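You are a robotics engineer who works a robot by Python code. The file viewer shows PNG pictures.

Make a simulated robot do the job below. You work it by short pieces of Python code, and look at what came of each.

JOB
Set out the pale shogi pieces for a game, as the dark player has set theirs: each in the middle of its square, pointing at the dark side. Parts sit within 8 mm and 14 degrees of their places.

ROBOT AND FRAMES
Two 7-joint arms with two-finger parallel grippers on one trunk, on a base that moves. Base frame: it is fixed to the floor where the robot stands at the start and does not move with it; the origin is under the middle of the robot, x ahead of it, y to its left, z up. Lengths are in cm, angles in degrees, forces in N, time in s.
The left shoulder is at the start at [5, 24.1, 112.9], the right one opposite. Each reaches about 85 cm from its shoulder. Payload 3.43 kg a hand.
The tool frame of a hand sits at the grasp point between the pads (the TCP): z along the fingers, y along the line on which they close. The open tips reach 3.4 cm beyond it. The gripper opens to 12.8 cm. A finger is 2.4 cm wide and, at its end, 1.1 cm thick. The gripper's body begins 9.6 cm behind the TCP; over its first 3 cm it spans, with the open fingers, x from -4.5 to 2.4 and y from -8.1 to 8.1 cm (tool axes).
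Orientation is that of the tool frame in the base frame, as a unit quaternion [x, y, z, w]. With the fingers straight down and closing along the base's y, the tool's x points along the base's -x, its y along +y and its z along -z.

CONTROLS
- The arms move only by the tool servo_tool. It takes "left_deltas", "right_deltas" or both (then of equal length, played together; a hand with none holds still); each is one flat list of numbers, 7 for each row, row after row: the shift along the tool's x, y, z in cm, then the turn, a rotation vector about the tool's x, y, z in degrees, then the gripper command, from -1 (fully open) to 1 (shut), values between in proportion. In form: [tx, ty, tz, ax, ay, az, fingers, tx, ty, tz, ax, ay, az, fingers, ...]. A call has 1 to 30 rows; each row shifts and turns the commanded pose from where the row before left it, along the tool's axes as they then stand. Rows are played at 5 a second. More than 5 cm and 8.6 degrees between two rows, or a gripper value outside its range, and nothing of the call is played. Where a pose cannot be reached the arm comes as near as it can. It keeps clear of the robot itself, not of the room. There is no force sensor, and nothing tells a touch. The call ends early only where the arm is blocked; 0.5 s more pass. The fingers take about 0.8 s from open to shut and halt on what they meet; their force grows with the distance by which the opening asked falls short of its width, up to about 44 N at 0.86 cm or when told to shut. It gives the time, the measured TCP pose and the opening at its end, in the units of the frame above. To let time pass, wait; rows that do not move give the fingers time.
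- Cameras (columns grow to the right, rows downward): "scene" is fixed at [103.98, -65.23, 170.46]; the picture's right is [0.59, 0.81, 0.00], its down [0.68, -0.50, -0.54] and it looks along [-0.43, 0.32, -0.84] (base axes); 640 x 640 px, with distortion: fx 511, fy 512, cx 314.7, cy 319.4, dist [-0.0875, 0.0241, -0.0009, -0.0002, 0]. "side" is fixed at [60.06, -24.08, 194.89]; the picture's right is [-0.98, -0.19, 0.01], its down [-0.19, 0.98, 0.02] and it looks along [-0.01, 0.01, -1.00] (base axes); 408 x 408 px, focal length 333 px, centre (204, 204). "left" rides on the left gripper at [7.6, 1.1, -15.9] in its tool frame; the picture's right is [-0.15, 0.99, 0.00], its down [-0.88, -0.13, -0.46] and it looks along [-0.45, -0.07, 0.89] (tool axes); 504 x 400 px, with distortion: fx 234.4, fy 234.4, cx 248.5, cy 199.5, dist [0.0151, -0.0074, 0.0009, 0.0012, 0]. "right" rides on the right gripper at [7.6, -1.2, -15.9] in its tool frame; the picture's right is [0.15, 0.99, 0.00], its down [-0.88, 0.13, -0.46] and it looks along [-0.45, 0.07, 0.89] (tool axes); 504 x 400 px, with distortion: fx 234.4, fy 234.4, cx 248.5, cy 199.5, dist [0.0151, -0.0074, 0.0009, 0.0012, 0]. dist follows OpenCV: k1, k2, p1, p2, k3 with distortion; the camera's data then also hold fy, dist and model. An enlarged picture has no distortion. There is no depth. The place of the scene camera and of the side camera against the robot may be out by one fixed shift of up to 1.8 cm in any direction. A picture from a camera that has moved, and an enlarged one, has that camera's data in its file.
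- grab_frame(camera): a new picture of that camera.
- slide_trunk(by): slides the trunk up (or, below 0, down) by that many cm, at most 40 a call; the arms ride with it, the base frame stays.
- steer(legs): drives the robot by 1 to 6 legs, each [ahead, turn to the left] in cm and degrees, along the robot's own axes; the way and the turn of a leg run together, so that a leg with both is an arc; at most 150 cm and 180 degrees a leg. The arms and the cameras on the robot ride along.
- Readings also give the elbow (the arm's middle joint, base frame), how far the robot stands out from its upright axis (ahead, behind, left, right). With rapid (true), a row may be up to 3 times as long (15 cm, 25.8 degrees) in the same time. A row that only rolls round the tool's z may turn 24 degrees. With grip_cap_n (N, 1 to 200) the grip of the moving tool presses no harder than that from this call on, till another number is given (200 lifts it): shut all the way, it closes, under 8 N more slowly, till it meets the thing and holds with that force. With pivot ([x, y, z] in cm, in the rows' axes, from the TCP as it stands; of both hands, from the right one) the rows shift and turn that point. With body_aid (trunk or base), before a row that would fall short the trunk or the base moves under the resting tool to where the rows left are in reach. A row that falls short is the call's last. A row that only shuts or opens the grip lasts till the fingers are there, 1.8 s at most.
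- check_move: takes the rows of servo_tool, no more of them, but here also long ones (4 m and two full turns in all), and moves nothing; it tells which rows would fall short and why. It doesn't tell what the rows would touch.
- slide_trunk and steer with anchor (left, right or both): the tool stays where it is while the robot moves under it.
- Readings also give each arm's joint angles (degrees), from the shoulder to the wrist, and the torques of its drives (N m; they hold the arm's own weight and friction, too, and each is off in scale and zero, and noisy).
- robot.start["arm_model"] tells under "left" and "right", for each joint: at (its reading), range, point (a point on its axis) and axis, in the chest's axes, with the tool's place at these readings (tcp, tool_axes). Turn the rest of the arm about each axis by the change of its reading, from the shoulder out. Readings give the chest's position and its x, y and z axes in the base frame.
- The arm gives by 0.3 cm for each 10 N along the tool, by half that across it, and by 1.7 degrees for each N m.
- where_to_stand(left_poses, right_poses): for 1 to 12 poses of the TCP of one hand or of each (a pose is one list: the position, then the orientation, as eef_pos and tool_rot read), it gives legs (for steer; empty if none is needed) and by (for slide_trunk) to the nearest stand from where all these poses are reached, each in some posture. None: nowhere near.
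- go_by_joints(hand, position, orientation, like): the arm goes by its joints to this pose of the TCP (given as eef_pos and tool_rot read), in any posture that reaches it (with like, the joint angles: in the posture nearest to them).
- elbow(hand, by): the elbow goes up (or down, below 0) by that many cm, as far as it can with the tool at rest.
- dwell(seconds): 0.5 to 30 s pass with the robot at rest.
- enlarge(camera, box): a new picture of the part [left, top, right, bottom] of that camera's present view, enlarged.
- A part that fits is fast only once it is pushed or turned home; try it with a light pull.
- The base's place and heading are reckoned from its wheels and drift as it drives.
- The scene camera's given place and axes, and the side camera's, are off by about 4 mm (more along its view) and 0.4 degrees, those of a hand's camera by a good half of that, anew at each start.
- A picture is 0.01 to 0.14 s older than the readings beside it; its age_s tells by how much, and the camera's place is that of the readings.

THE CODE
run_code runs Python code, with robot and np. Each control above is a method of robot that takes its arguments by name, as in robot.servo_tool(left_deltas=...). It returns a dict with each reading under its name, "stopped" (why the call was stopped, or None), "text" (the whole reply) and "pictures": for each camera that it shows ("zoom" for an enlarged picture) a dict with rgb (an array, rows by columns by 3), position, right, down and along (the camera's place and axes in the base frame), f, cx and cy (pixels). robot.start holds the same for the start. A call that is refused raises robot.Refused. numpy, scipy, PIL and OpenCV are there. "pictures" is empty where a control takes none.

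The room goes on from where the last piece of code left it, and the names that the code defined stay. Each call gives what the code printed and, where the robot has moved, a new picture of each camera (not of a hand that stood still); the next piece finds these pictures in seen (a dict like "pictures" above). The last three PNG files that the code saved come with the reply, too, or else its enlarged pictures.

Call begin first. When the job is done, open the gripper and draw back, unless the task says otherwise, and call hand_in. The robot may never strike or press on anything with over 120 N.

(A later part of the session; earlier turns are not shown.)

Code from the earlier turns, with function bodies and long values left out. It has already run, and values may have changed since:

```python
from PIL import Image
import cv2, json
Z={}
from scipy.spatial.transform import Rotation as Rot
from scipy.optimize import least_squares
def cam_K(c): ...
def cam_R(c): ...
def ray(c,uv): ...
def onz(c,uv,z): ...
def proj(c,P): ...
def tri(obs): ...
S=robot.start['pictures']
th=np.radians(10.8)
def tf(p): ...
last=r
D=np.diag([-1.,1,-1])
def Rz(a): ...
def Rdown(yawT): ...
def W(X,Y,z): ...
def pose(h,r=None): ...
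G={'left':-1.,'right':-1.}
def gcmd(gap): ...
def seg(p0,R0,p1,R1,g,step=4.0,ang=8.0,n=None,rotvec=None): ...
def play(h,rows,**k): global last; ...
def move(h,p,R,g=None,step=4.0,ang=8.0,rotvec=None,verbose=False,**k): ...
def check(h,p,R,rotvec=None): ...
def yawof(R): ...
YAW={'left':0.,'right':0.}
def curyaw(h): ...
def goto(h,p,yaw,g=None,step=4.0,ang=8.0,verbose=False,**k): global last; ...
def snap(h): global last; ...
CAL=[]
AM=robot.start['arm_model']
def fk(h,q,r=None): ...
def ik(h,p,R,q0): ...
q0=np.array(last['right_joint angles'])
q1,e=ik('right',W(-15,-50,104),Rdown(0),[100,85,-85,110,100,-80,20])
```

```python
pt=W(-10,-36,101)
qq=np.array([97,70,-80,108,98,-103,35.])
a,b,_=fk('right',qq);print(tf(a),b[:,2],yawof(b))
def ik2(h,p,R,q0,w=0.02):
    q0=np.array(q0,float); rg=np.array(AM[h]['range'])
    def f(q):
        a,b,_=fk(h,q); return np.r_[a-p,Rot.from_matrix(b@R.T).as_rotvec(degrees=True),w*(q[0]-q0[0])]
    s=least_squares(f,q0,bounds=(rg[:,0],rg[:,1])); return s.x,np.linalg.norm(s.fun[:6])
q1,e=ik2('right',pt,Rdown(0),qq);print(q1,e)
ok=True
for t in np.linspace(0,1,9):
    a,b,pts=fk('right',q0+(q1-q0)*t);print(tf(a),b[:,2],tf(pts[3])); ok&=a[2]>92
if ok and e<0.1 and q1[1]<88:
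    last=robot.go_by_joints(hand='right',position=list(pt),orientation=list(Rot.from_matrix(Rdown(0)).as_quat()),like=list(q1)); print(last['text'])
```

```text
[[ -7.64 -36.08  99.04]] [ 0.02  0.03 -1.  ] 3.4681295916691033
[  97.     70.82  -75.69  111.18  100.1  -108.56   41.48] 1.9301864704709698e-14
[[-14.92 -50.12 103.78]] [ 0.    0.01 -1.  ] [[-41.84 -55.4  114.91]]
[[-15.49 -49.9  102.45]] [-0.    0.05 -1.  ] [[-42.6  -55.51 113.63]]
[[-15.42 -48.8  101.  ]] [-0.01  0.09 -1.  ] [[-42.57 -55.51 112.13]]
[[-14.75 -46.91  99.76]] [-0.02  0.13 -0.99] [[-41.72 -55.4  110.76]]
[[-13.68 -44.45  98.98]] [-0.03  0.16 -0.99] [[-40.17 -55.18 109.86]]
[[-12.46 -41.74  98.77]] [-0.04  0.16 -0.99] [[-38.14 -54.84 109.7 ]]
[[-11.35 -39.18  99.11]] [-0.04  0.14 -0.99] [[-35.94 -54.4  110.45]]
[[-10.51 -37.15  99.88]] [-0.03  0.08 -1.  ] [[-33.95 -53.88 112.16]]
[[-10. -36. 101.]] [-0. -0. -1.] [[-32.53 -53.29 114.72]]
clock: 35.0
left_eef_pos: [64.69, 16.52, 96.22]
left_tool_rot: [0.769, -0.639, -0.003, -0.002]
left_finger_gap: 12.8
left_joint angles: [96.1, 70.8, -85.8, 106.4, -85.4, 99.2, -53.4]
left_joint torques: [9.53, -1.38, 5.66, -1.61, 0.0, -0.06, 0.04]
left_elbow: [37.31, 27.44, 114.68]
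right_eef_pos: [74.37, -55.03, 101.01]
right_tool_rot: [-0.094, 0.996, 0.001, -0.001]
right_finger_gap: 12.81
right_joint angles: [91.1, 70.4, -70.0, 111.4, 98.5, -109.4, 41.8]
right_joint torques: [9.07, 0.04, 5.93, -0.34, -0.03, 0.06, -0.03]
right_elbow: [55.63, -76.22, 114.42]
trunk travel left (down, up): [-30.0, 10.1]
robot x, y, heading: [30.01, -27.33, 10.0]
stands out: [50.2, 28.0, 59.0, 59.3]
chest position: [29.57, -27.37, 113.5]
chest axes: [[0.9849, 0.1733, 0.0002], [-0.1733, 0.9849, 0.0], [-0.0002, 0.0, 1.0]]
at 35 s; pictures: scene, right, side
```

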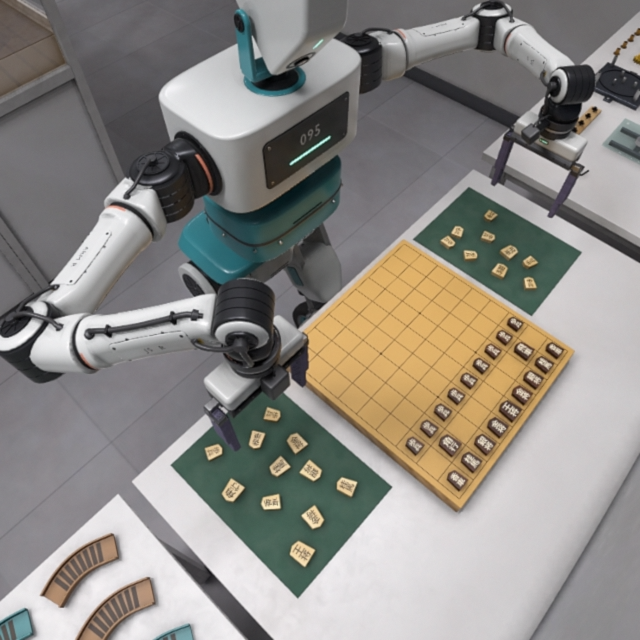

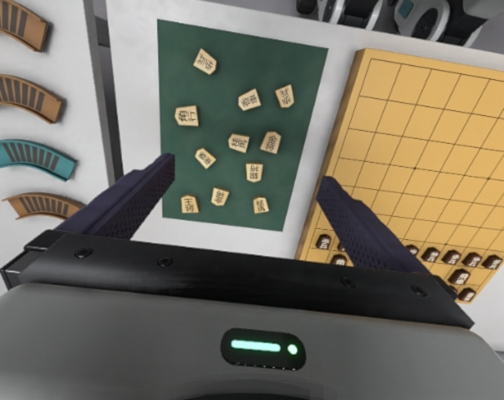

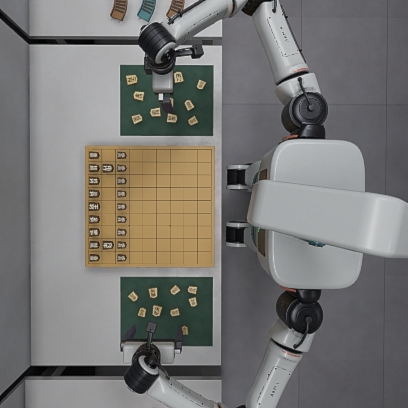

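```python
for X,Y,z,yaw in [(-8,-8,98,0),(-8,-8,90,0),(-10,-8,90,-80),(-10,0,96,-60),(-10,-12,88,30),(-10,-8,90,90),(-10,-14,90,170)]:
    goto('right',W(X,Y,z),yaw,verbose=True); CAL.append(snap('right'))
goto('right',W(-6,-36,94),0,verbose=True); CAL.append(snap('right'))
def gridpts(B):
    cx,cy,z,a,px,py=B
    I,J=np.meshgrid(np.arange(10)-4.5,np.arange(10)-4.5,indexing='ij')
    P=np.c_[I.ravel()*px,J.ravel()*py,np.zeros(100)]@Rz(a).T+[cx,cy,z]
    return P
B=np.array([77.4,-17.8,80.2,10.8,4.7,4.39])
def overlay(c,P,col=(255,0,0)):
    im=c['rgb'].copy()
    q=(P-c['position'])@cam_R(c).T; ok=(q[:,2]>1)&(np.hypot(q[:,0],q[:,1])<1.5*q[:,2])
    for u,v in proj(c,P)[ok]: cv2.circle(im,(int(round(u)),int(round(v))),2,col,-1)
    return im
def mosaic(ims,n=3,name='a.png'):
    ims=list(ims)
    while len(ims)%n: ims.append(np.zeros_like(ims[0]))
    Image.fromarray(np.vstack([np.hstack(ims[i:i+n]) for i in range(0,len(ims),n)])).save(name)
mosaic([overlay(c,gridpts(B)) for c in CAL[0:6]],3,'a.png')
mosaic([overlay(c,gridpts(B)) for c in CAL[9:15]],3,'b.png')
```

```text
right err [ 0.04  0.11 -0.32] [-0.12  0.1  -0.25] q [94.3, 25.3, -80.0, 104.1, 96.8, -100.6, 79.1]
right err [ 0.09 -0.08  0.07] [ 0.04 -0.46  0.45] q [86.6, 26.9, -85.9, 107.1, 87.5, -93.2, 78.8]
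right err [-0.11 -0.11  0.06] [ 0.26  0.38 -0.02] q [85.8, 27.6, -84.4, 111.3, 88.1, -94.4, 162.7]
right err [ 0.06  0.05 -0.01] [-0.72  0.08  0.17] q [91.7, 11.4, -81.2, 99.0, 93.2, -99.4, 147.1]
right err [-0.16  0.16 -0.23] [ 0.7  -0.23 -0.05] q [83.3, 34.9, -85.1, 115.3, 85.3, -92.6, 49.2]
right err [ 0.05 -0.02 -0.01] [-0.41  0.04 -0.25] q [85.2, 26.9, -84.5, 110.8, 87.2, -95.1, -7.1]
right err [ 0.02 -0.05  0.28] [ 0.34 -0.11  0.12] q [86.5, 38.8, -83.4, 116.5, 89.5, -94.7, -93.4]
right err [ 0.12  0.12 -0.13] [ 0.09  0.24 -0.25] q [86.9, 67.1, -77.8, 105.8, 91.5, -99.4, 38.2]
at 54 s; pictures: scene, right, side, a.png, b.png
```

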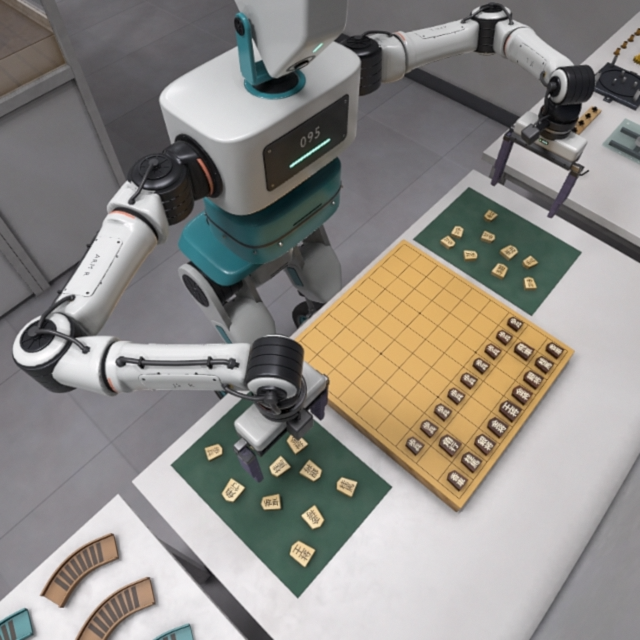

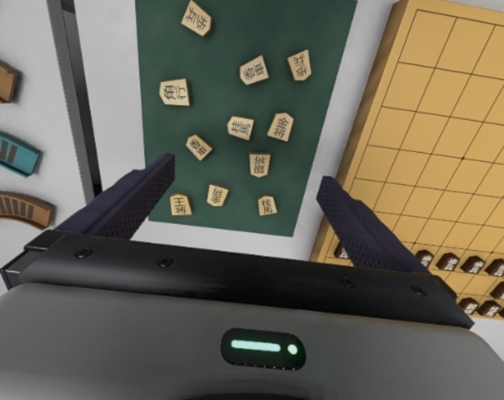

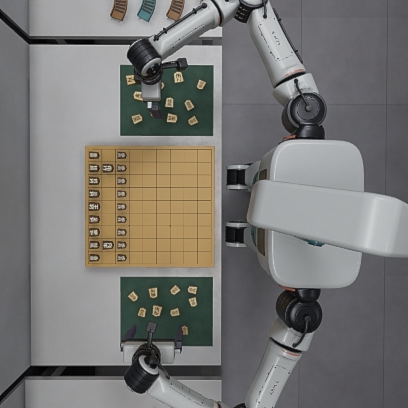

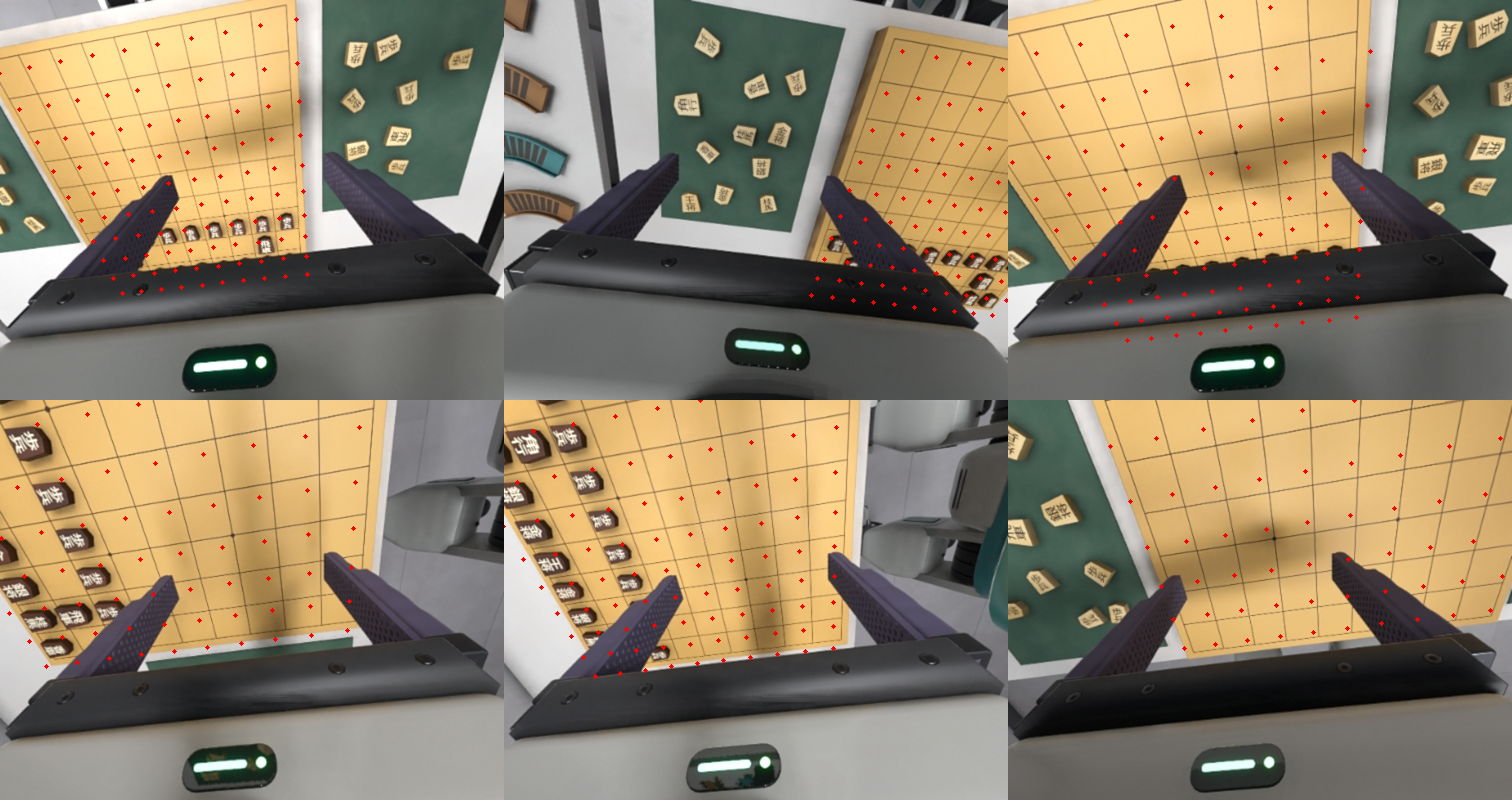

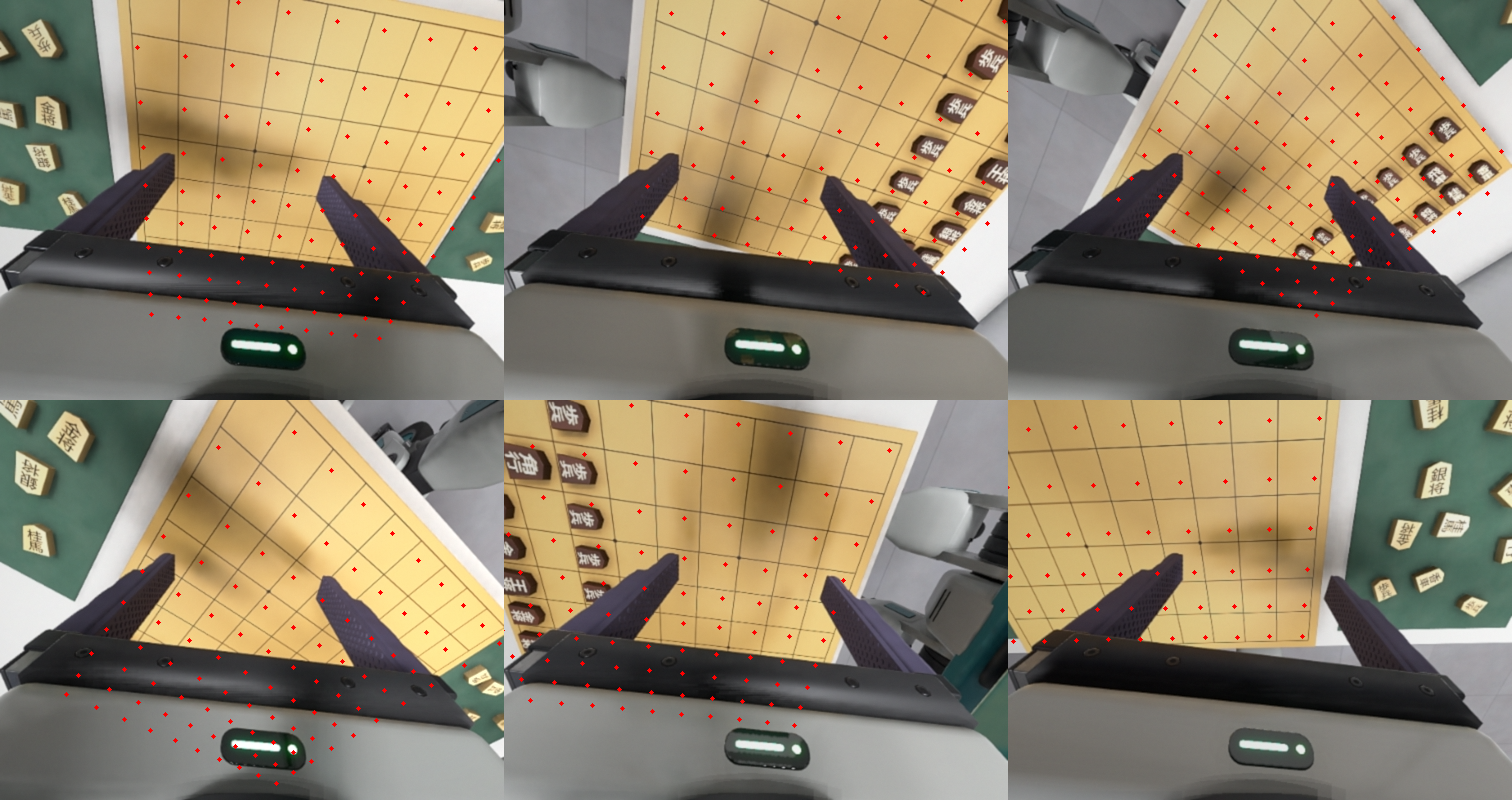

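```python
from scipy.ndimage import map_coordinates, gaussian_filter1d
def b2w(B,xy,dz=0):
    xy=np.array(xy,float).reshape(-1,2)
    return np.c_[xy,np.full(len(xy),dz)]@Rz(B[3]).T+B[:3]
def w2b(B,P): return (np.array(P,float).reshape(-1,3)-B[:3])@Rz(B[3])
def lineobs(c,B,win=1.0):
    im=c['rgb'].astype(float); g=im[...,0]; H,Wd=g.shape
    out=[]; t=np.linspace(-win,win,int(win*2/0.025)+1)
    for ax in (0,1):
        for i in range(10):
            for s in (np.arange(9)[:,None]+np.array([0.3,0.5,0.7])).ravel()-4.5:
                a=(i-4.5)*B[4+ax]; b=s*B[5-ax]
                if (a if ax==0 else b)>1.6*B[4]: continue
                prof=[];ok=True
                for db in (-.2,0,.2):
                    xy=np.c_[a+t,np.full(len(t),b+db)]; xy=xy if ax==0 else xy[:,::-1]
                    P=b2w(B,xy); q=(P-c['position'])@cam_R(c).T
                    if q[:,2].min()<1 or (np.hypot(q[:,0],q[:,1])/q[:,2]).max()>1.4: ok=False;break
                    uv=proj(c,P)
                    if uv.min()<2 or uv[:,0].max()>Wd-3 or uv[:,1].max()>H-3: ok=False;break
                    prof.append([map_coordinates(im[...,k],[uv[:,1],uv[:,0]],order=1) for k in range(3)])
                    if db==0: uv0=uv
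                if not ok: continue
                pr=np.mean(prof,0)
                good=(pr[0]>pr[2]*1.25)&(pr[0]>pr[1])&(pr[0]>70)
                if good.mean()<0.99: continue
                p=pr[0]; d=gaussian_filter1d(p,12,mode='nearest')-gaussian_filter1d(p,2,mode='nearest'); k=np.argmax(d)
                if k<5 or k>len(t)-6 or d[k]<4: continue
                kk=k+0.5*(d[k-1]-d[k+1])/(d[k-1]-2*d[k]+d[k+1])
                out.append([np.interp(kk,np.arange(len(t)),uv0[:,0]),np.interp(kk,np.arange(len(t)),uv0[:,1]),ax,i-4.5])
    return np.array(out).reshape(-1,4)
def adj(c,m):
    # m: shift (camera axes, cm) and turn (camera axes, deg)
    R=cam_R(c); d=dict(c); d['position']=c['position']+R.T@m[:3]
    R2=(R.T@Rot.from_rotvec(m[3:6],degrees=True).as_matrix()).T
    d['right'],d['down'],d['along']=R2; return d
def lres(c,B,o):
    P=w2b(B,onz(c,o[:,:2],B[2])); ax=o[:,2].astype(int)
    return P[np.arange(len(o)),ax]-o[:,3]*B[4+ax]
B=np.array([76.2,-18.8,80.0,10.8,4.7,4.39])
M={'left':np.zeros(6),'right':np.zeros(6)}
for it,win in enumerate([1.0,0.7,0.5]):
    OBS=[lineobs(adj(c,M[c['hand']]),B,win) for c in CAL]
    idx=[i for i,o in enumerate(OBS) if len(o)>25]
    def f(x):
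        Bx=x[:6];Mx={'left':x[6:12],'right':x[12:18]};res=[]
        for n,i in enumerate(idx):
            e=x[18+6*n:24+6*n]
            res.append(lres(adj(CAL[i],Mx[CAL[i]['hand']]+e),Bx,OBS[i])/0.05); res.append(e/np.array([.1,.1,.1,.2,.2,.2]))
        res.append(x[6:18]/0.25)
        return np.concatenate(res)
    s=least_squares(f,np.r_[B,M['left'],M['right'],np.zeros(6*len(idx))],loss='soft_l1',f_scale=2,max_nfev=15)
    B=s.x[:6];M={'left':s.x[6:12],'right':s.x[12:18]}
    print(B,M,[len(o) for o in OBS],np.median(abs(s.fun))*0.05)
print(s.x[18:].reshape(-1,6)); print(B.tolist())
print(np.sqrt(np.diag(np.linalg.inv(s.jac.T@s.jac)))[:18])
```

```text
[ 76.07 -18.93  79.58  11.09   4.68   4.38] {'left': array([ 0.11,  0.09,  0.3 ,  0.02,  0.08, -0.08]), 'right': array([ 0.08,  0.12, -0.16,  0.12, -0.08, -0.03])} [301, 149, 254, 179, 255, 225, 120, 0, 279, 236, 194, 254, 183, 176, 216, 112] 0.008799305508685684
[ 76.09 -18.92  79.56  11.06   4.68   4.38] {'left': array([ 0.11,  0.08,  0.29, -0.02,  0.08, -0.06]), 'right': array([ 0.07,  0.12, -0.17,  0.12, -0.07,  0.  ])} [331, 188, 282, 199, 285, 256, 139, 0, 327, 290, 220, 292, 202, 213, 241, 146] 0.008871243983806565
[ 76.09 -18.92  79.56  11.06   4.68   4.39] {'left': array([ 0.11,  0.08,  0.29, -0.02,  0.08, -0.06]), 'right': array([ 0.07,  0.12, -0.17,  0.13, -0.07,  0.  ])} [332, 189, 290, 200, 287, 260, 140, 0, 330, 294, 224, 293, 208, 220, 246, 148] 0.0089486700136856
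[[-0.07 -0.05 -0.02  0.08  0.1  -0.06]
 [ 0.04 -0.08 -0.05 -0.14  0.09 -0.05]
 [ 0.07  0.06  0.03 -0.03  0.14 -0.05]
 [ 0.05 -0.1   0.14 -0.   -0.08  0.28]
 [-0.09  0.01 -0.05 -0.07  0.01 -0.07]
 [ 0.02  0.05 -0.02  0.03  0.01 -0.1 ]
 [ 0.04  0.04 -0.01 -0.01 -0.12  0.01]
 [ 0.09 -0.01  0.01  0.12 -0.07 -0.09]
 [-0.05  0.04 -0.08  0.28 -0.08  0.27]
 [ 0.01  0.06  0.09 -0.08  0.08 -0.05]
 [ 0.01  0.    0.06 -0.02  0.   -0.19]
 [-0.03 -0.   -0.06 -0.03 -0.33  0.23]
 [-0.05 -0.08  0.05  0.01  0.07 -0.08]
 [-0.07  0.03 -0.01 -0.    0.03  0.16]
 [ 0.06  0.06 -0.03 -0.02  0.1  -0.14]]
[76.08687957686786, -18.917126558086316, 79.55677906190238, 11.062058423797309, 4.6839496857285505, 4.385159129273377]
[0.04 0.04 0.21 0.11 0.01 0.01 0.05 0.1  0.18 0.08 0.09 0.12 0.05 0.1  0.18 0.07 0.08 0.11]
at 54 s; pictures: none, as the robot has not moved
```

```python
th=np.radians(B[3]); ex=np.array([np.cos(th),np.sin(th),0]); ey=np.array([-np.sin(th),np.cos(th),0]); C0=np.array([B[0],B[1],0]); ZB=B[2]
def zoom(h,box):
    c=robot.enlarge(camera=h,box=[int(b) for b in box])['pictures']['zoom']; c['hand']=h
    if h in G: c['tp'],c['tR']=pose(h)
    return c
def cc(c): return adj(c,M[c['hand']])
ims=[]
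for h in ('left','right'):
    p,R=pose(h)
    for box in ([130,140,214,207],[290,140,374,207]):
        z=zoom(h,box); P=np.array([[sx*1.2,sy*y,3.4] for sx in(-1,1) for sy in(-1,1) for y in (6.4,7.5)])@R.T+p
        ims.append(overlay(cc(z),P)); print(z['f'],z['cx'],z['cy'])
mosaic(ims,2,'a.png')
ZR0=zoom('right',[130,0,350,240]); Image.fromarray(ZR0['rgb']).save('b.png')
ZL0=zoom('left',[110,5,390,230]); Image.fromarray(ZL0['rgb']).save('c.png')
```

```text
1384.4 703.3 351.2
1384.4 -238.9 351.2
1384.4 703.3 351.2
1384.4 -238.9 351.2
at 54 s; pictures: a.png, b.png, c.png
```

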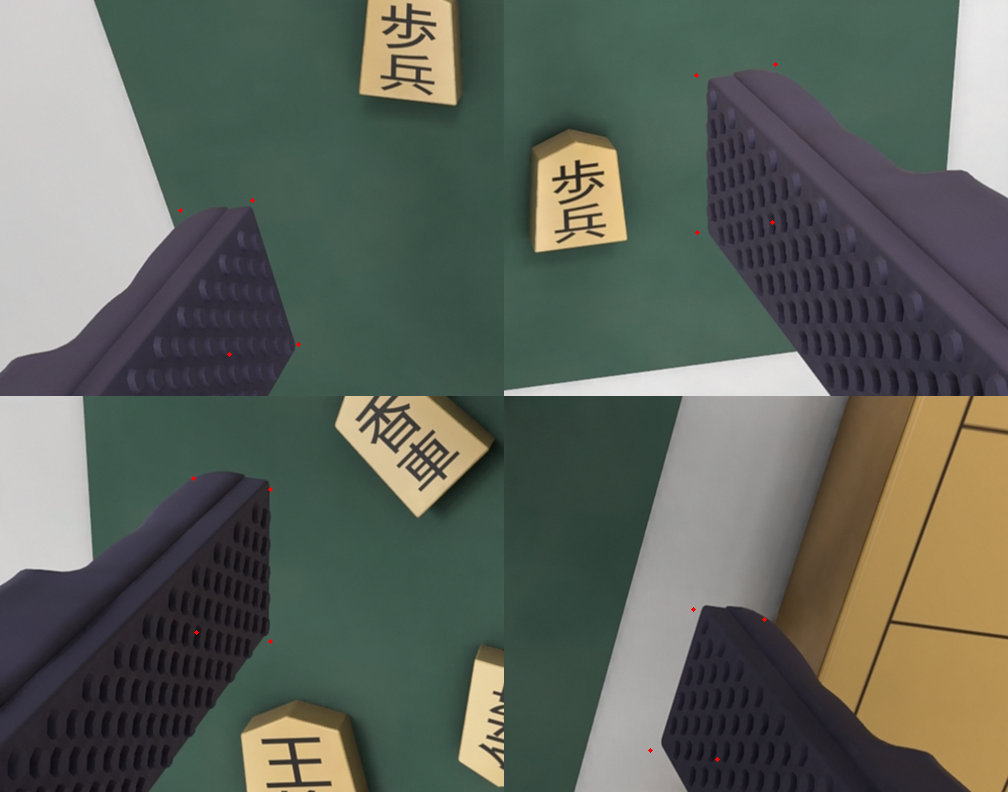

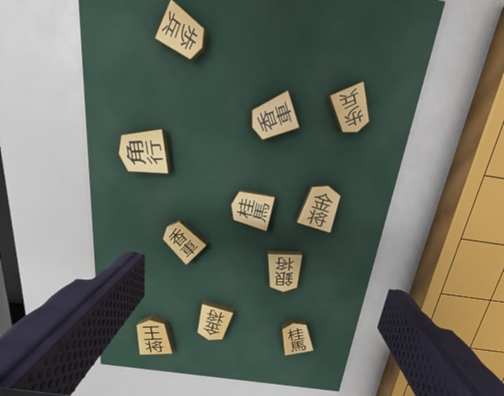

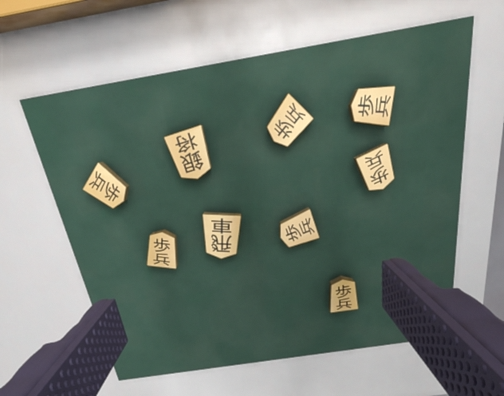

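```python
FO={'left':[(dict(ims=0),)],'right':[]}
ims=[];FZ=[]
for h in ('left','right'):
    for gap in (4.0,0.0):
        play(h,[[0]*6+[gcmd(gap)]]*3); g=last[h+'_finger_gap']; print(h,gap,g)
        p,R=pose(h)
        z=zoom(h,[208,140,292,207]); P=np.array([[sx*1.2,sy*g/2,3.4] for sx in(-1,1) for sy in(-1,1)])@R.T+p
        FZ.append((z,g)); ims.append(overlay(cc(z),P)); print(proj(cc(z),P))
    play(h,[[0]*6+[-1]]*2)
mosaic(ims,2,'a.png')
```

```text
left 4.0 4.07
[[115.55 307.  ]
 [381.58 271.42]
 [ 84.64 158.3 ]
 [364.78 118.79]]
left 0.0 0.01
[[247.4  289.37]
 [248.05 289.28]
 [223.44 138.72]
 [224.13 138.63]]
right 4.0 4.02
[[ 96.83 282.16]
 [353.77 317.29]
 [113.44 133.78]
 [383.71 172.7 ]]
right 0.0 0.0
[[226.1  299.83]
 [226.1  299.83]
 [249.46 153.38]
 [249.46 153.38]]
at 63 s; pictures: scene, side, a.png
```

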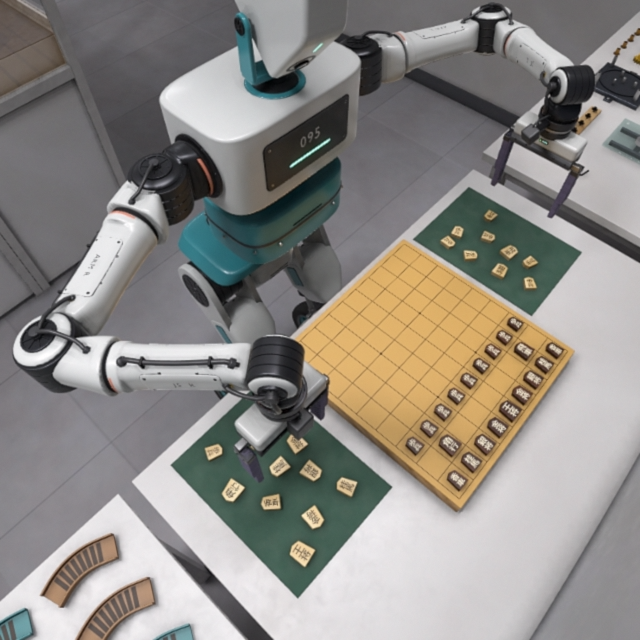

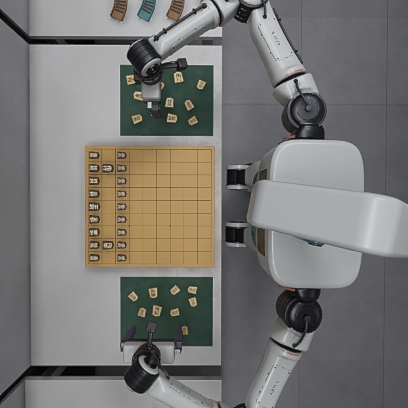

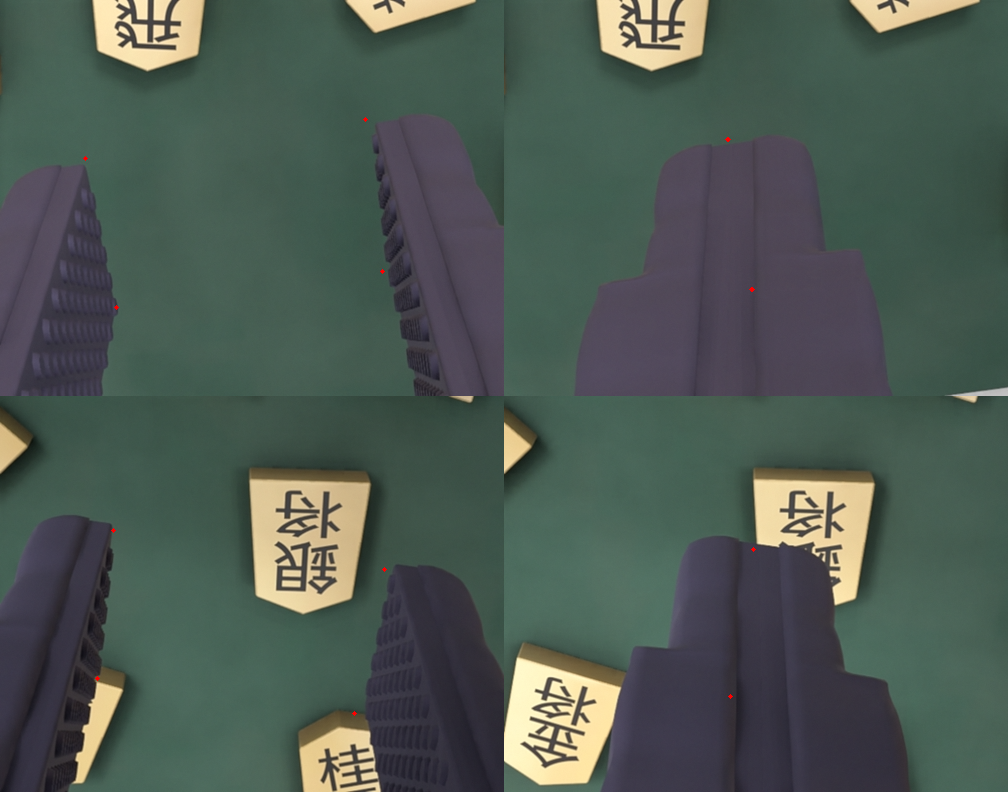

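```python
def fitcam(c,m0,wins=(1.0,0.6,0.4),sig=(1.5,1.5,1.5,.5,.5,.8),cs=None):
    cs=cs or [c]; m=np.array(m0,float)
    for w in wins:
        os_=[lineobs(adj(k,m),B,w) for k in cs]
        s=least_squares(lambda x:np.concatenate([lres(adj(k,x),B,o)/0.03 for k,o in zip(cs,os_)]+[(x-m0)/np.array(sig)]),m,loss='soft_l1'); m=s.x
    return m,sum(len(o) for o in os_),np.median(abs(s.fun))*0.03
Z['board']['hand']='side'
d=np.array([76.09-77.4,-18.92+17.8,-0.6])
M['side'],n,e=fitcam(Z['board'],np.r_[cam_R(Z['board'])@d,0,0,0]);print(M['side'],n,e)
ZS=zoom('scene',[275,230,580,535])
M['scene'],n,e=fitcam(ZS,np.r_[cam_R(ZS)@d,0,0,0],cs=[ZS,S['scene']]);print(M['scene'],n,e)
for k in ('mr','ml'): Z[k]['hand']='side'
for k in ('s1','s2'): Z[k]['hand']='scene'
for k in S: S[k]['hand']=k
def T(p): return tf(p)[0]
for obs in [[(Z['mr'],(17,60)),(Z['s1'],(362,616)),(ZR0,(100,363))],[(Z['mr'],(17,350.5)),(Z['s1'],(613,311)),(ZR0,(339,391))],[(Z['mr'],(398,62)),(Z['s1'],(24,254))],[(Z['mr'],(397,351)),(Z['s1'],(278,18)),(ZR0,(445,1))],
   [(Z['ml'],(18,58)),(ZL0,(20,100)),(S['scene'],(531,316))],[(Z['ml'],(395,58.5)),(ZL0,(473,16)),(S['scene'],(414,239))],[(Z['ml'],(18,342)),(ZL0,(119,380)),(S['scene'],(581,253))]]:
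    p,e=tri([(cc(c),uv) for c,uv in obs]);print(T(p),np.round(e,2))
print('king')
for obs in [[(Z['mr'],(41.5,103)),(Z['s1'],(382,527))],[(Z['mr'],(41.5,142)),(Z['s1'],(409,481))],[(Z['mr'],(87,121)),(Z['s1'],(348,467))]]:
    p,e=tri([(cc(c),uv) for c,uv in obs]);print(T(p),np.round(e,2))
ims=[zoom('right',[150,65,234,132]),zoom('right',[230,40,320,112]),zoom('right',[220,105,304,172]),zoom('left',[180,105,264,172])]
PZ=ims
mosaic([c['rgb'][:396] for c in ims],2,'a.png')
```

```text
[ 1.64 -0.6   0.72  0.04 -0.19 -0.26] 369 0.012433051278886609
[-1.3   0.12  0.88  0.15 -0.41  0.18] 725 0.024244500525909984
[ 10.92 -49.86  76.12] [0.05 0.12 0.13]
[ 11.01 -24.91  76.05] [0.08 0.01 0.07]
[-21.95 -49.81  75.93] [0.03 0.03]
[-21.92 -24.88  76.01] [0.04 0.06 0.02]
[10.94 25.02 76.04] [0.01 0.07 0.08]
[-21.8   25.08  76.28] [0.14 0.13 0.21]
[11.01 50.02 75.84] [0.03 0.21 0.2 ]
king
[  8.56 -45.53  77.56] [0.13 0.13]
[  8.27 -42.31  77.81] [0.16 0.16]
[  4.66 -44.34  76.95] [0.04 0.04]
at 63 s; pictures: a.png
```

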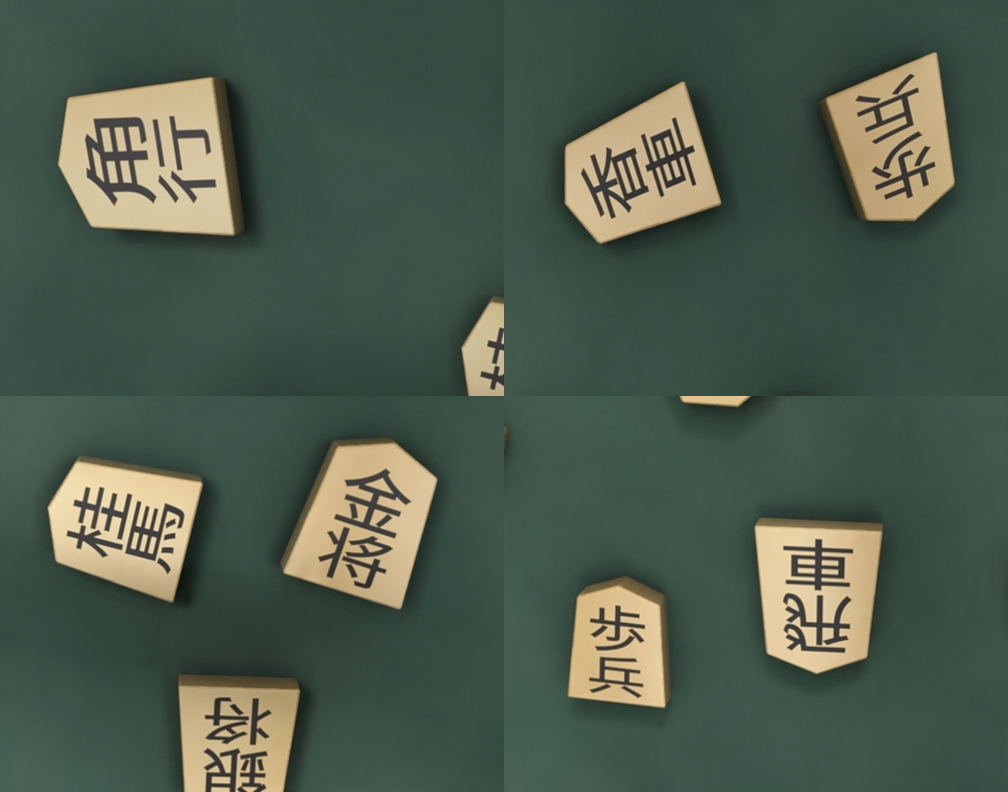

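```python
ZM=76.04
DIM={'K':[3.9,3.4],'R':[3.8,3.3],'B':[3.8,3.3],'G':[3.6,3.1],'S':[3.6,3.1],'N':[3.5,2.9],'L':[3.5,2.75],'P':[3.2,2.6]}
DIM={k:np.array(v+[v[1]*0.76,v[0]*0.13,1.35,0.9]) for k,v in DIM.items()}
def penta(d):
    L,Wb,Ws,s,hb,ht=d; hs=ht+(hb-ht)*s/L
    return np.array([[-L/2,-Wb/2,hb],[L/2-s,-Ws/2,hs],[L/2,0,ht],[L/2-s,Ws/2,hs],[-L/2,Wb/2,hb]])
def pw(d,x,z0):
    q=penta(d)@Rz(x[2]).T+[x[0],x[1],z0]
    return C0+np.outer(q[:,0],ex)+np.outer(q[:,1],ey)+np.outer(q[:,2],[0,0,1])
def hullpts(c,XY,z0,rad=2.6,frac=0.8):
    uv=proj(c,[W(XY[0],XY[1],z0+1.1)])[0]; dist=(W(XY[0],XY[1],z0+1.1)-c['position'])@c['along']; r=rad*c['f']/dist
    H,Wd=c['rgb'].shape[:2]
    if not(r*0.85<uv[0]<Wd-r*0.85 and r*0.85<uv[1]<H-r*0.85): return None
    k=max(1,int(round(90/r)))
    x0,y0=int(max(0,uv[0]-r*1.2)),int(max(0,uv[1]-r*1.2)); sub=c['rgb'][y0:int(uv[1]+r*1.2),x0:int(uv[0]+r*1.2),0].astype(np.float32)
    sub=cv2.resize(sub,None,fx=k,fy=k,interpolation=cv2.INTER_CUBIC)
    yy,xx=np.mgrid[:sub.shape[0],:sub.shape[1]]; xx=(xx+.5)/k-.5+x0; yy=(yy+.5)/k-.5+y0
    rr=np.hypot(xx-uv[0],yy-uv[1]); top=np.percentile(sub[rr<r*0.45],80)
    m=(sub>top*frac).astype(np.uint8); n,lab=cv2.connectedComponents(m)
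    ids=np.bincount(lab[(rr<r*0.5)&(lab>0)],minlength=n); 
    if ids.max()==0: return None
    mm=np.isin(lab,np.where(ids>0.1*ids.max())[0])
    hull=cv2.convexHull(np.c_[xx[mm],yy[mm]].astype(np.float32))[:,0]
    cl=np.vstack([hull,hull[:1]]); sl=np.r_[0,np.cumsum(np.linalg.norm(np.diff(cl,axis=0),axis=1))]; t=np.linspace(0,sl[-1],60,endpoint=False)
    return np.c_[np.interp(t,sl,cl[:,0]),np.interp(t,sl,cl[:,1])],c['f']/dist
def pdist(poly,pts):
    a=poly;b=np.roll(poly,-1,0);ab=b-a
    t=np.clip(((pts[:,None]-a)*ab).sum(2)/(ab**2).sum(1),0,1); dd=np.linalg.norm(pts[:,None]-a-t[...,None]*ab,axis=2); j=dd.argmin(1)
    n=np.c_[ab[:,1],-ab[:,0]];n/=np.linalg.norm(n,axis=1,keepdims=True); n*=np.sign(((a-a.mean(0))*n).sum(1))[:,None]
    return dd.min(1)*np.sign(((pts-a[j])*n[j]).sum(1))
def fitpiece(c,kind,x0,z0,starts=(0,),frac=0.8):
    hp=hullpts(c,x0,z0,frac=frac)
    if hp is None: return None
    pts,sc=hp; best=None
    for a in starts:
        s=least_squares(lambda x:(pdist(proj(c,pw(DIM[kind],x,z0)),pts)/sc-x[3])/0.03,[x0[0],x0[1],x0[2]+a,0],loss='soft_l1',x_scale=[1,1,30,1])
        if best is None or s.cost<best.cost: best=s
    return best.x,np.sqrt(np.mean(best.fun**2))*0.03
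init=[('K','mr',64,122),('L1','mr',177,150),('B','mr',256,112),('P1','mr',348,141),('G1','mr',93,187),('N1','mr',218,214),('L2','mr',298,224),('S1','mr',161,253),('G2','mr',229,278),('N2','mr',86,282),('P2','mr',314,288),
('P3','ml',70,138),('S2','ml',152,124),('P4','ml',241,111),('P5','ml',312,112),('P6','ml',313,161),('P7','ml',106,204),('R','ml',168,197),('P8','ml',240,203),('P9','ml',279,276)]
PC={}
for n,im,u,v in init:
    p=T(onz(cc(Z[im]),(u,v),ZM+1.1)); x,e=fitpiece(cc(Z[im]),n[0],[p[0],p[1],0],ZM,starts=range(0,360,45)); x[2]=(x[2]+180)%360-180; PC[n]=x[:3]
    hz=ZR0 if im=='mr' else ZL0
    r1=fitpiece(cc(hz),n[0],x,ZM); r2=fitpiece(cc(Z['s1']),n[0],x,ZM) if im=='mr' else None
    print(n,x,round(e,3),r1,r2)
def drawp(c,names,z0,PCx=None):
    im=c['rgb'].copy()
    for n in names:
        uv=proj(c,pw(DIM[n[0]],(PCx or PC)[n],z0)); cv2.polylines(im,[np.int32(np.clip(uv,-3000,3000)*16)],True,(255,0,0),1,cv2.LINE_AA,4)
    return im
mosaic([drawp(cc(Z['mr']),PC,ZM),drawp(cc(Z['ml']),PC,ZM)],2,'a.png')
mosaic([drawp(cc(ZR0),PC,ZM),drawp(cc(ZL0),PC,ZM)],2,'b.png')
```

```text
K [   6.46  -44.35 -168.32   -0.1 ] 0.051 (array([   6.45,  -44.44, -168.32,   -0.12]), np.float64(0.07212002188754417)) (array([   6.47,  -44.27, -169.83,   -0.09]), np.float64(0.031043551665199585))
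L1 [  -3.17  -41.98 -127.72   -0.08] 0.023 (array([  -3.17,  -42.05, -127.74,   -0.09]), np.float64(0.034597356741219686)) (array([  -3.18,  -41.91, -130.43,   -0.1 ]), np.float64(0.026578567913222332))
B [ -9.6  -45.28 -79.46  -0.06] 0.027 (array([ -9.61, -45.34, -79.92,  -0.07]), np.float64(0.02658916781123785)) (array([ -9.58, -45.25, -80.74,  -0.1 ]), np.float64(0.04792028309258485))
P1 [-17.43 -42.37  64.55  -0.07] 0.088 (array([-17.45, -42.4 ,  65.26,  -0.08]), np.float64(0.08703864378822063)) (array([-17.46, -42.38,  68.34,  -0.07]), np.float64(0.055953931023727733))
G1 [  4.33 -38.75 -11.16  -0.04] 0.025 (array([  4.37, -38.81,  -9.92,  -0.01]), np.float64(0.03890902696023313)) (array([  4.36, -38.67,  -9.63,  -0.09]), np.float64(0.04952424681075173))
N1 [ -6.57 -36.47 -95.23  -0.05] 0.022 (array([ -6.58, -36.54, -95.51,  -0.08]), np.float64(0.050389021948535076)) (array([ -6.58, -36.45, -97.68,  -0.07]), np.float64(0.061468655893216324))
L2 [-13.29 -35.65 -61.31  -0.07] 0.021 (array([-13.27, -35.69, -61.06,  -0.11]), np.float64(0.031631154629648606)) (array([-13.26, -35.64, -62.2 ,  -0.11]), np.float64(0.05851048789397048))
S1 [ -1.51 -32.91   5.07  -0.06] 0.028 (array([ -1.46, -32.95,   6.62,  -0.04]), np.float64(0.03529034145530511)) (array([ -1.49, -32.83,   7.45,  -0.08]), np.float64(0.04910206104971027))
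G2 [ -7.56 -30.82 172.51  -0.08] 0.042 (array([ -7.54, -30.86, 170.61,  -0.08]), np.float64(0.0492469405619483)) (array([ -7.54, -30.76, 170.8 ,  -0.04]), np.float64(0.02354175056981339))
N2 [   4.65  -30.74 -158.78   -0.07] 0.059 (array([   4.64,  -30.82, -160.7 ,   -0.08]), np.float64(0.10506981031354977)) (array([   4.66,  -30.66, -162.05,   -0.06]), np.float64(0.045776289843873566))
P2 [-14.53 -29.9   26.74  -0.07] 0.056 (array([-14.53, -29.91,  29.75,  -0.07]), np.float64(0.0456174232550444)) (array([-14.52, -29.83,  30.89,  -0.07]), np.float64(0.06880572388609864))
P3 [  6.08  31.9  130.47  -0.06] 0.043 (array([  6.08,  32.02, 131.15,  -0.06]), np.float64(0.07781434426139489)) None
S2 [-0.87 30.55 96.89 -0.04] 0.023 (array([-0.88, 30.66, 97.18, -0.07]), np.float64(0.03541531346242538)) None
P4 [-8.39 29.57 42.3  -0.05] 0.025 (array([-8.4 , 29.7 , 42.  , -0.06]), np.float64(0.05642521034518056)) None
P5 [-14.52  29.31  -7.49  -0.06] 0.051 (array([-14.57,  29.39, -10.79,  -0.09]), np.float64(0.07137596319119305)) None
P6 [-14.93  33.78 105.9   -0.05] 0.021 (array([-15.03,  33.93, 107.59,  -0.05]), np.float64(0.028039155475826506)) None
P7 [   3.02   37.14 -104.86   -0.07] 0.096 (array([   3.07,   37.3 , -104.73,   -0.08]), np.float64(0.07439107476252362)) None
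R [-2.09 36.98 78.37 -0.05] 0.029 (array([-2.06, 37.13, 78.48, -0.06]), np.float64(0.024687215915961045)) None
P8 [-8.34 37.4  15.61 -0.05] 0.034 (array([-8.34, 37.56, 15.02, -0.06]), np.float64(0.051603757695698776)) None
P9 [-11.83  43.5  -89.91  -0.07] 0.102 (array([-11.88,  43.78, -91.75,  -0.07]), np.float64(0.08854718310050531)) None
at 63 s; pictures: a.png, b.png
```

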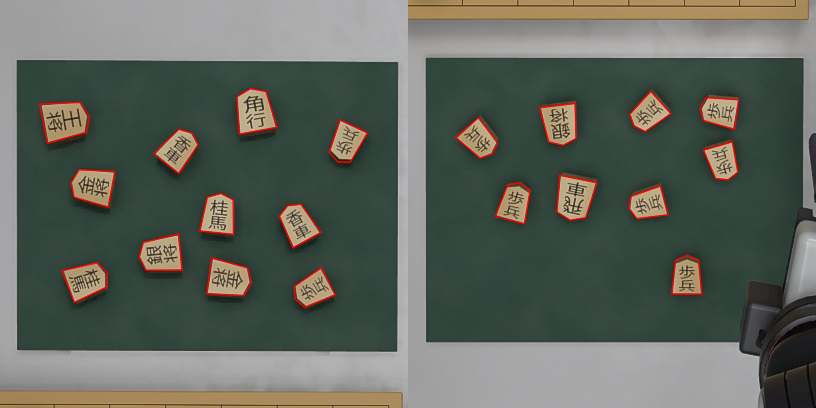

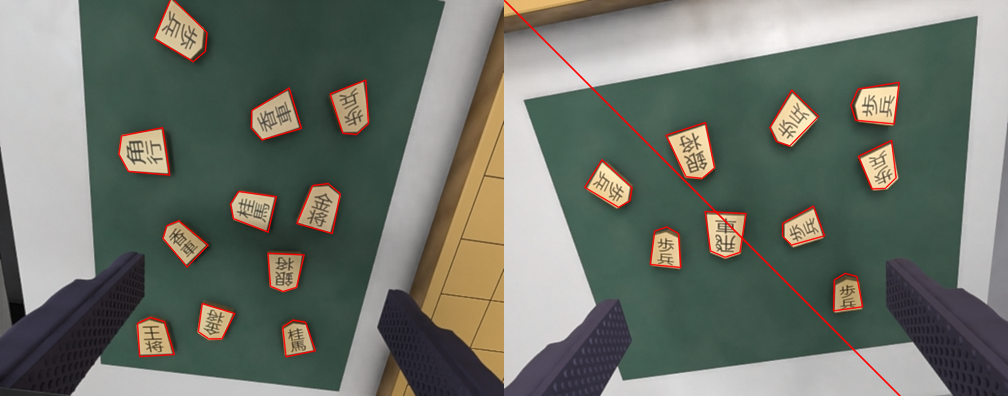

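```python
views=[Z['mr'],Z['ml'],Z['s1'],ZR0,ZL0]+PZ
OB=[]
for n in PC:
    for vi,v in enumerate(views):
        c=cc(v)
        if (W(*PC[n][:2],ZM)-c['position'])@c['along']<5: continue
        if v['hand']=='left' and PC[n][1]<0 or v['hand']=='right' and PC[n][1]>0: continue
        hp=hullpts(c,PC[n],ZM,frac=0.68)
        if hp is not None:
            e=pdist(proj(c,pw(DIM[n[0]],PC[n],ZM)),hp[0])/hp[1]
            if abs(e).max()<0.45: OB.append((n,c,hp,vi))
print(len(OB))
names=list(PC);kinds=list(DIM)
x0=np.r_[np.concatenate([PC[n] for n in names]),np.concatenate([DIM[k] for k in kinds]),np.zeros(len(views)*2)]
def f(x):
    P=x[:60].reshape(20,3);Dm=x[60:108].reshape(8,6);sh=x[108:].reshape(-1,2);res=[]
    for n,c,(pts,sc),vi in OB:
        res.append(pdist(proj(c,pw(Dm[kinds.index(n[0])],P[names.index(n)]+np.r_[sh[vi],0],ZM)),pts)/sc/0.05)
    res.append((x[60:108]-x0[60:108])/0.15);res.append(sh.ravel()/0.02)
    return np.concatenate(res)
s=least_squares(f,x0,loss='soft_l1',max_nfev=12,x_scale='jac')
for i,k in enumerate(kinds): print(k,s.x[60:108].reshape(8,6)[i])
print(s.x[108:].reshape(-1,2))
for i,n in enumerate(names): print(n,s.x[3*i:3*i+3])
SF=s
```

```text
57
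K [3.67 3.18 2.61 0.48 1.31 1.27]
R [3.69 3.09 2.53 0.48 1.23 0.92]
B [3.58 3.07 2.52 0.48 1.28 1.23]
G [3.41 2.94 2.4  0.44 1.28 1.31]
S [3.42 2.93 2.41 0.45 1.31 1.32]
N [3.27 2.76 2.27 0.43 1.3  1.28]
L [3.27 2.52 2.07 0.43 1.29 1.27]
P [2.97 2.48 2.03 0.38 1.31 1.31]
[[-0.01  0.05]
 [ 0.   -0.14]
 [ 0.05  0.04]
 [-0.01 -0.04]
 [ 0.    0.01]
 [-0.01 -0.  ]
 [ 0.   -0.01]
 [-0.01 -0.01]
 [-0.01  0.01]]
K [   6.46  -44.33 -169.88]
L1 [  -3.19  -41.96 -129.36]
B [ -9.61 -45.27 -79.9 ]
P1 [-17.47 -42.46  65.49]
G1 [  4.29 -38.74  -9.98]
N1 [ -6.58 -36.46 -95.94]
L2 [-13.29 -35.64 -61.05]
S1 [ -1.54 -32.92   6.27]
G2 [ -7.53 -30.85 171.13]
N2 [   4.68  -30.74 -160.6 ]
P2 [-14.57 -29.94  28.55]
P3 [  6.07  31.94 132.75]
S2 [-0.9  30.61 97.29]
P4 [-8.43 29.64 41.59]
P5 [-14.59  29.41  -9.98]
P6 [-14.95  33.86 106.29]
P7 [   3.03   37.33 -105.61]
R [-2.08 37.13 78.41]
P8 [-8.38 37.48 13.61]
P9 [-11.84  43.7  -90.55]
at 63 s; pictures: none, as the robot has not moved
```

```python
for i,k in enumerate(kinds): DIM[k]=np.r_[SF.x[60:108].reshape(8,6)[i][:4],1.3,1.3]
DIM['R']=DIM['B'].copy()
for i,n in enumerate(names): PC[n]=SF.x[3*i:3*i+3].copy()
px,py=B[4],B[5]
TG={'K':(0,0),'G1':(0,-1),'G2':(0,1),'S1':(0,-2),'S2':(0,2),'N1':(0,3),'N2':(0,-3),'L1':(0,-4),'L2':(0,4),'B':(1,3),'R':(1,-3),
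    'P1':(2,-4),'P2':(2,-3),'P3':(2,-2),'P4':(2,-1),'P5':(2,0),'P6':(2,1),'P7':(2,2),'P8':(2,3),'P9':(2,4)}
TG={n:np.array([(r_-4)*px,f_*py,0.]) for n,(r_,f_) in TG.items()}
def outline(n,x): return (penta(DIM[n[0]])@Rz(x[2]).T)[:,:2]+x[:2]
def dens(poly): return np.vstack([np.linspace(a,b,12) for a,b in zip(poly,np.roll(poly,-1,0))])
def clearance(n,x,others,side=False,extra=0.9):
    w=(DIM[n[0]][1] if side else DIM[n[0]][0])+extra; out=(9,None)
    for sg in(-1,1):
        f_=np.array([[sg*w/2,-1.2,0],[sg*(w/2+1.2),-1.2,0],[sg*(w/2+1.2),1.2,0],[sg*w/2,1.2,0]])@Rz(x[2]+(90 if side else 0)).T
        for m,y in others.items():
            if m!=n:
                d=pdist(outline(m,y),dens(f_[:,:2]+x[:2])).min()
                if d<out[0]: out=(round(d,2),m)
    return out
for n in PC: print(n,clearance(n,PC[n],PC),clearance(n,PC[n],PC,True))
goto('left',W(-4,46,96),90,verbose=True)
def chk(h,wps):
    p0,R0=pose(h);y0=curyaw(h);rows=[]
    for p,yaw in wps:
        rows+=seg(p0,R0,p,Rdown(yaw),G[h],step=15,ang=40,rotvec=[0,0,-(yaw-y0)]);p0,R0,y0=p,Rdown(yaw),yaw
    return robot.check_move(**{h+'_deltas':[float(v) for r_ in rows for v in r_]})['text']
print(chk('right',[(W(6.5,-44.3,88),-80),(W(6.5,-44.3,79.7),-80),(W(6.5,-44.3,88),-80),(W(-18.7,0,88),90),(W(-18.7,0,83.3),90)]))
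print(chk('right',[(W(-18.7,17.5,88),90),(W(-18.7,17.5,83.3),90)]))
print(chk('right',[(W(-14,13.2,88),0),(W(-14,13.2,83.3),0)]))
```

```text
K (np.float64(-81.14), 'P6') (np.float64(-82.81), 'P6')
L1 (np.float64(-74.6), 'P6') (np.float64(-76.83), 'P6')
B (np.float64(-83.39), 'R') (np.float64(-82.89), 'R')
P1 (np.float64(-81.85), 'R') (np.float64(-81.11), 'R')
G1 (np.float64(-74.59), 'P6') (np.float64(-76.93), 'P6')
N1 (np.float64(-10.45), 'G1') (np.float64(-72.94), 'R')
L2 (np.float64(-75.1), 'R') (np.float64(-74.55), 'R')
S1 (np.float64(-68.14), 'P6') (np.float64(-69.76), 'P6')
G2 (np.float64(-67.35), 'R') (np.float64(-69.31), 'R')
N2 (np.float64(-67.42), 'P6') (np.float64(-69.03), 'P6')
P2 (np.float64(-67.86), 'R') (np.float64(-69.41), 'R')
P3 (np.float64(-70.73), 'N1') (np.float64(-70.86), 'N1')
S2 (np.float64(-69.02), 'N1') (np.float64(-67.55), 'N1')
P4 (np.float64(-76.52), 'K') (np.float64(-76.83), 'K')
P5 (np.float64(-75.24), 'K') (np.float64(-76.01), 'B')
P6 (np.float64(-80.51), 'B') (np.float64(-80.9), 'K')
P7 (np.float64(-76.01), 'N1') (np.float64(-73.7), 'N1')
R (np.float64(-75.61), 'N1') (np.float64(-73.67), 'N1')
P8 (np.float64(-82.88), 'K') (np.float64(-84.5), 'K')
P9 (np.float64(-91.68), 'K') (np.float64(-90.19), 'K')
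left err [-0.12 -0.12 -0.33] [-0.13 -0.34  0.06] q [93.4, 77.5, -82.7, 96.5, -87.9, 100.2, -69.7]
every row is in reach
right hand would fall short: row 4, 5 (row 4: the arm would meet the robot's body; short by 0.7 cm and 1.0 degrees; no clear posture reaches the last pose from here; it does with the tool turned by [8.0, 12.0, 0.0] degrees about the base axes; with body_aid the robot looks for a place from which the rows are in reach)
every row is in reach
at 64 s; pictures: scene, left, side
```

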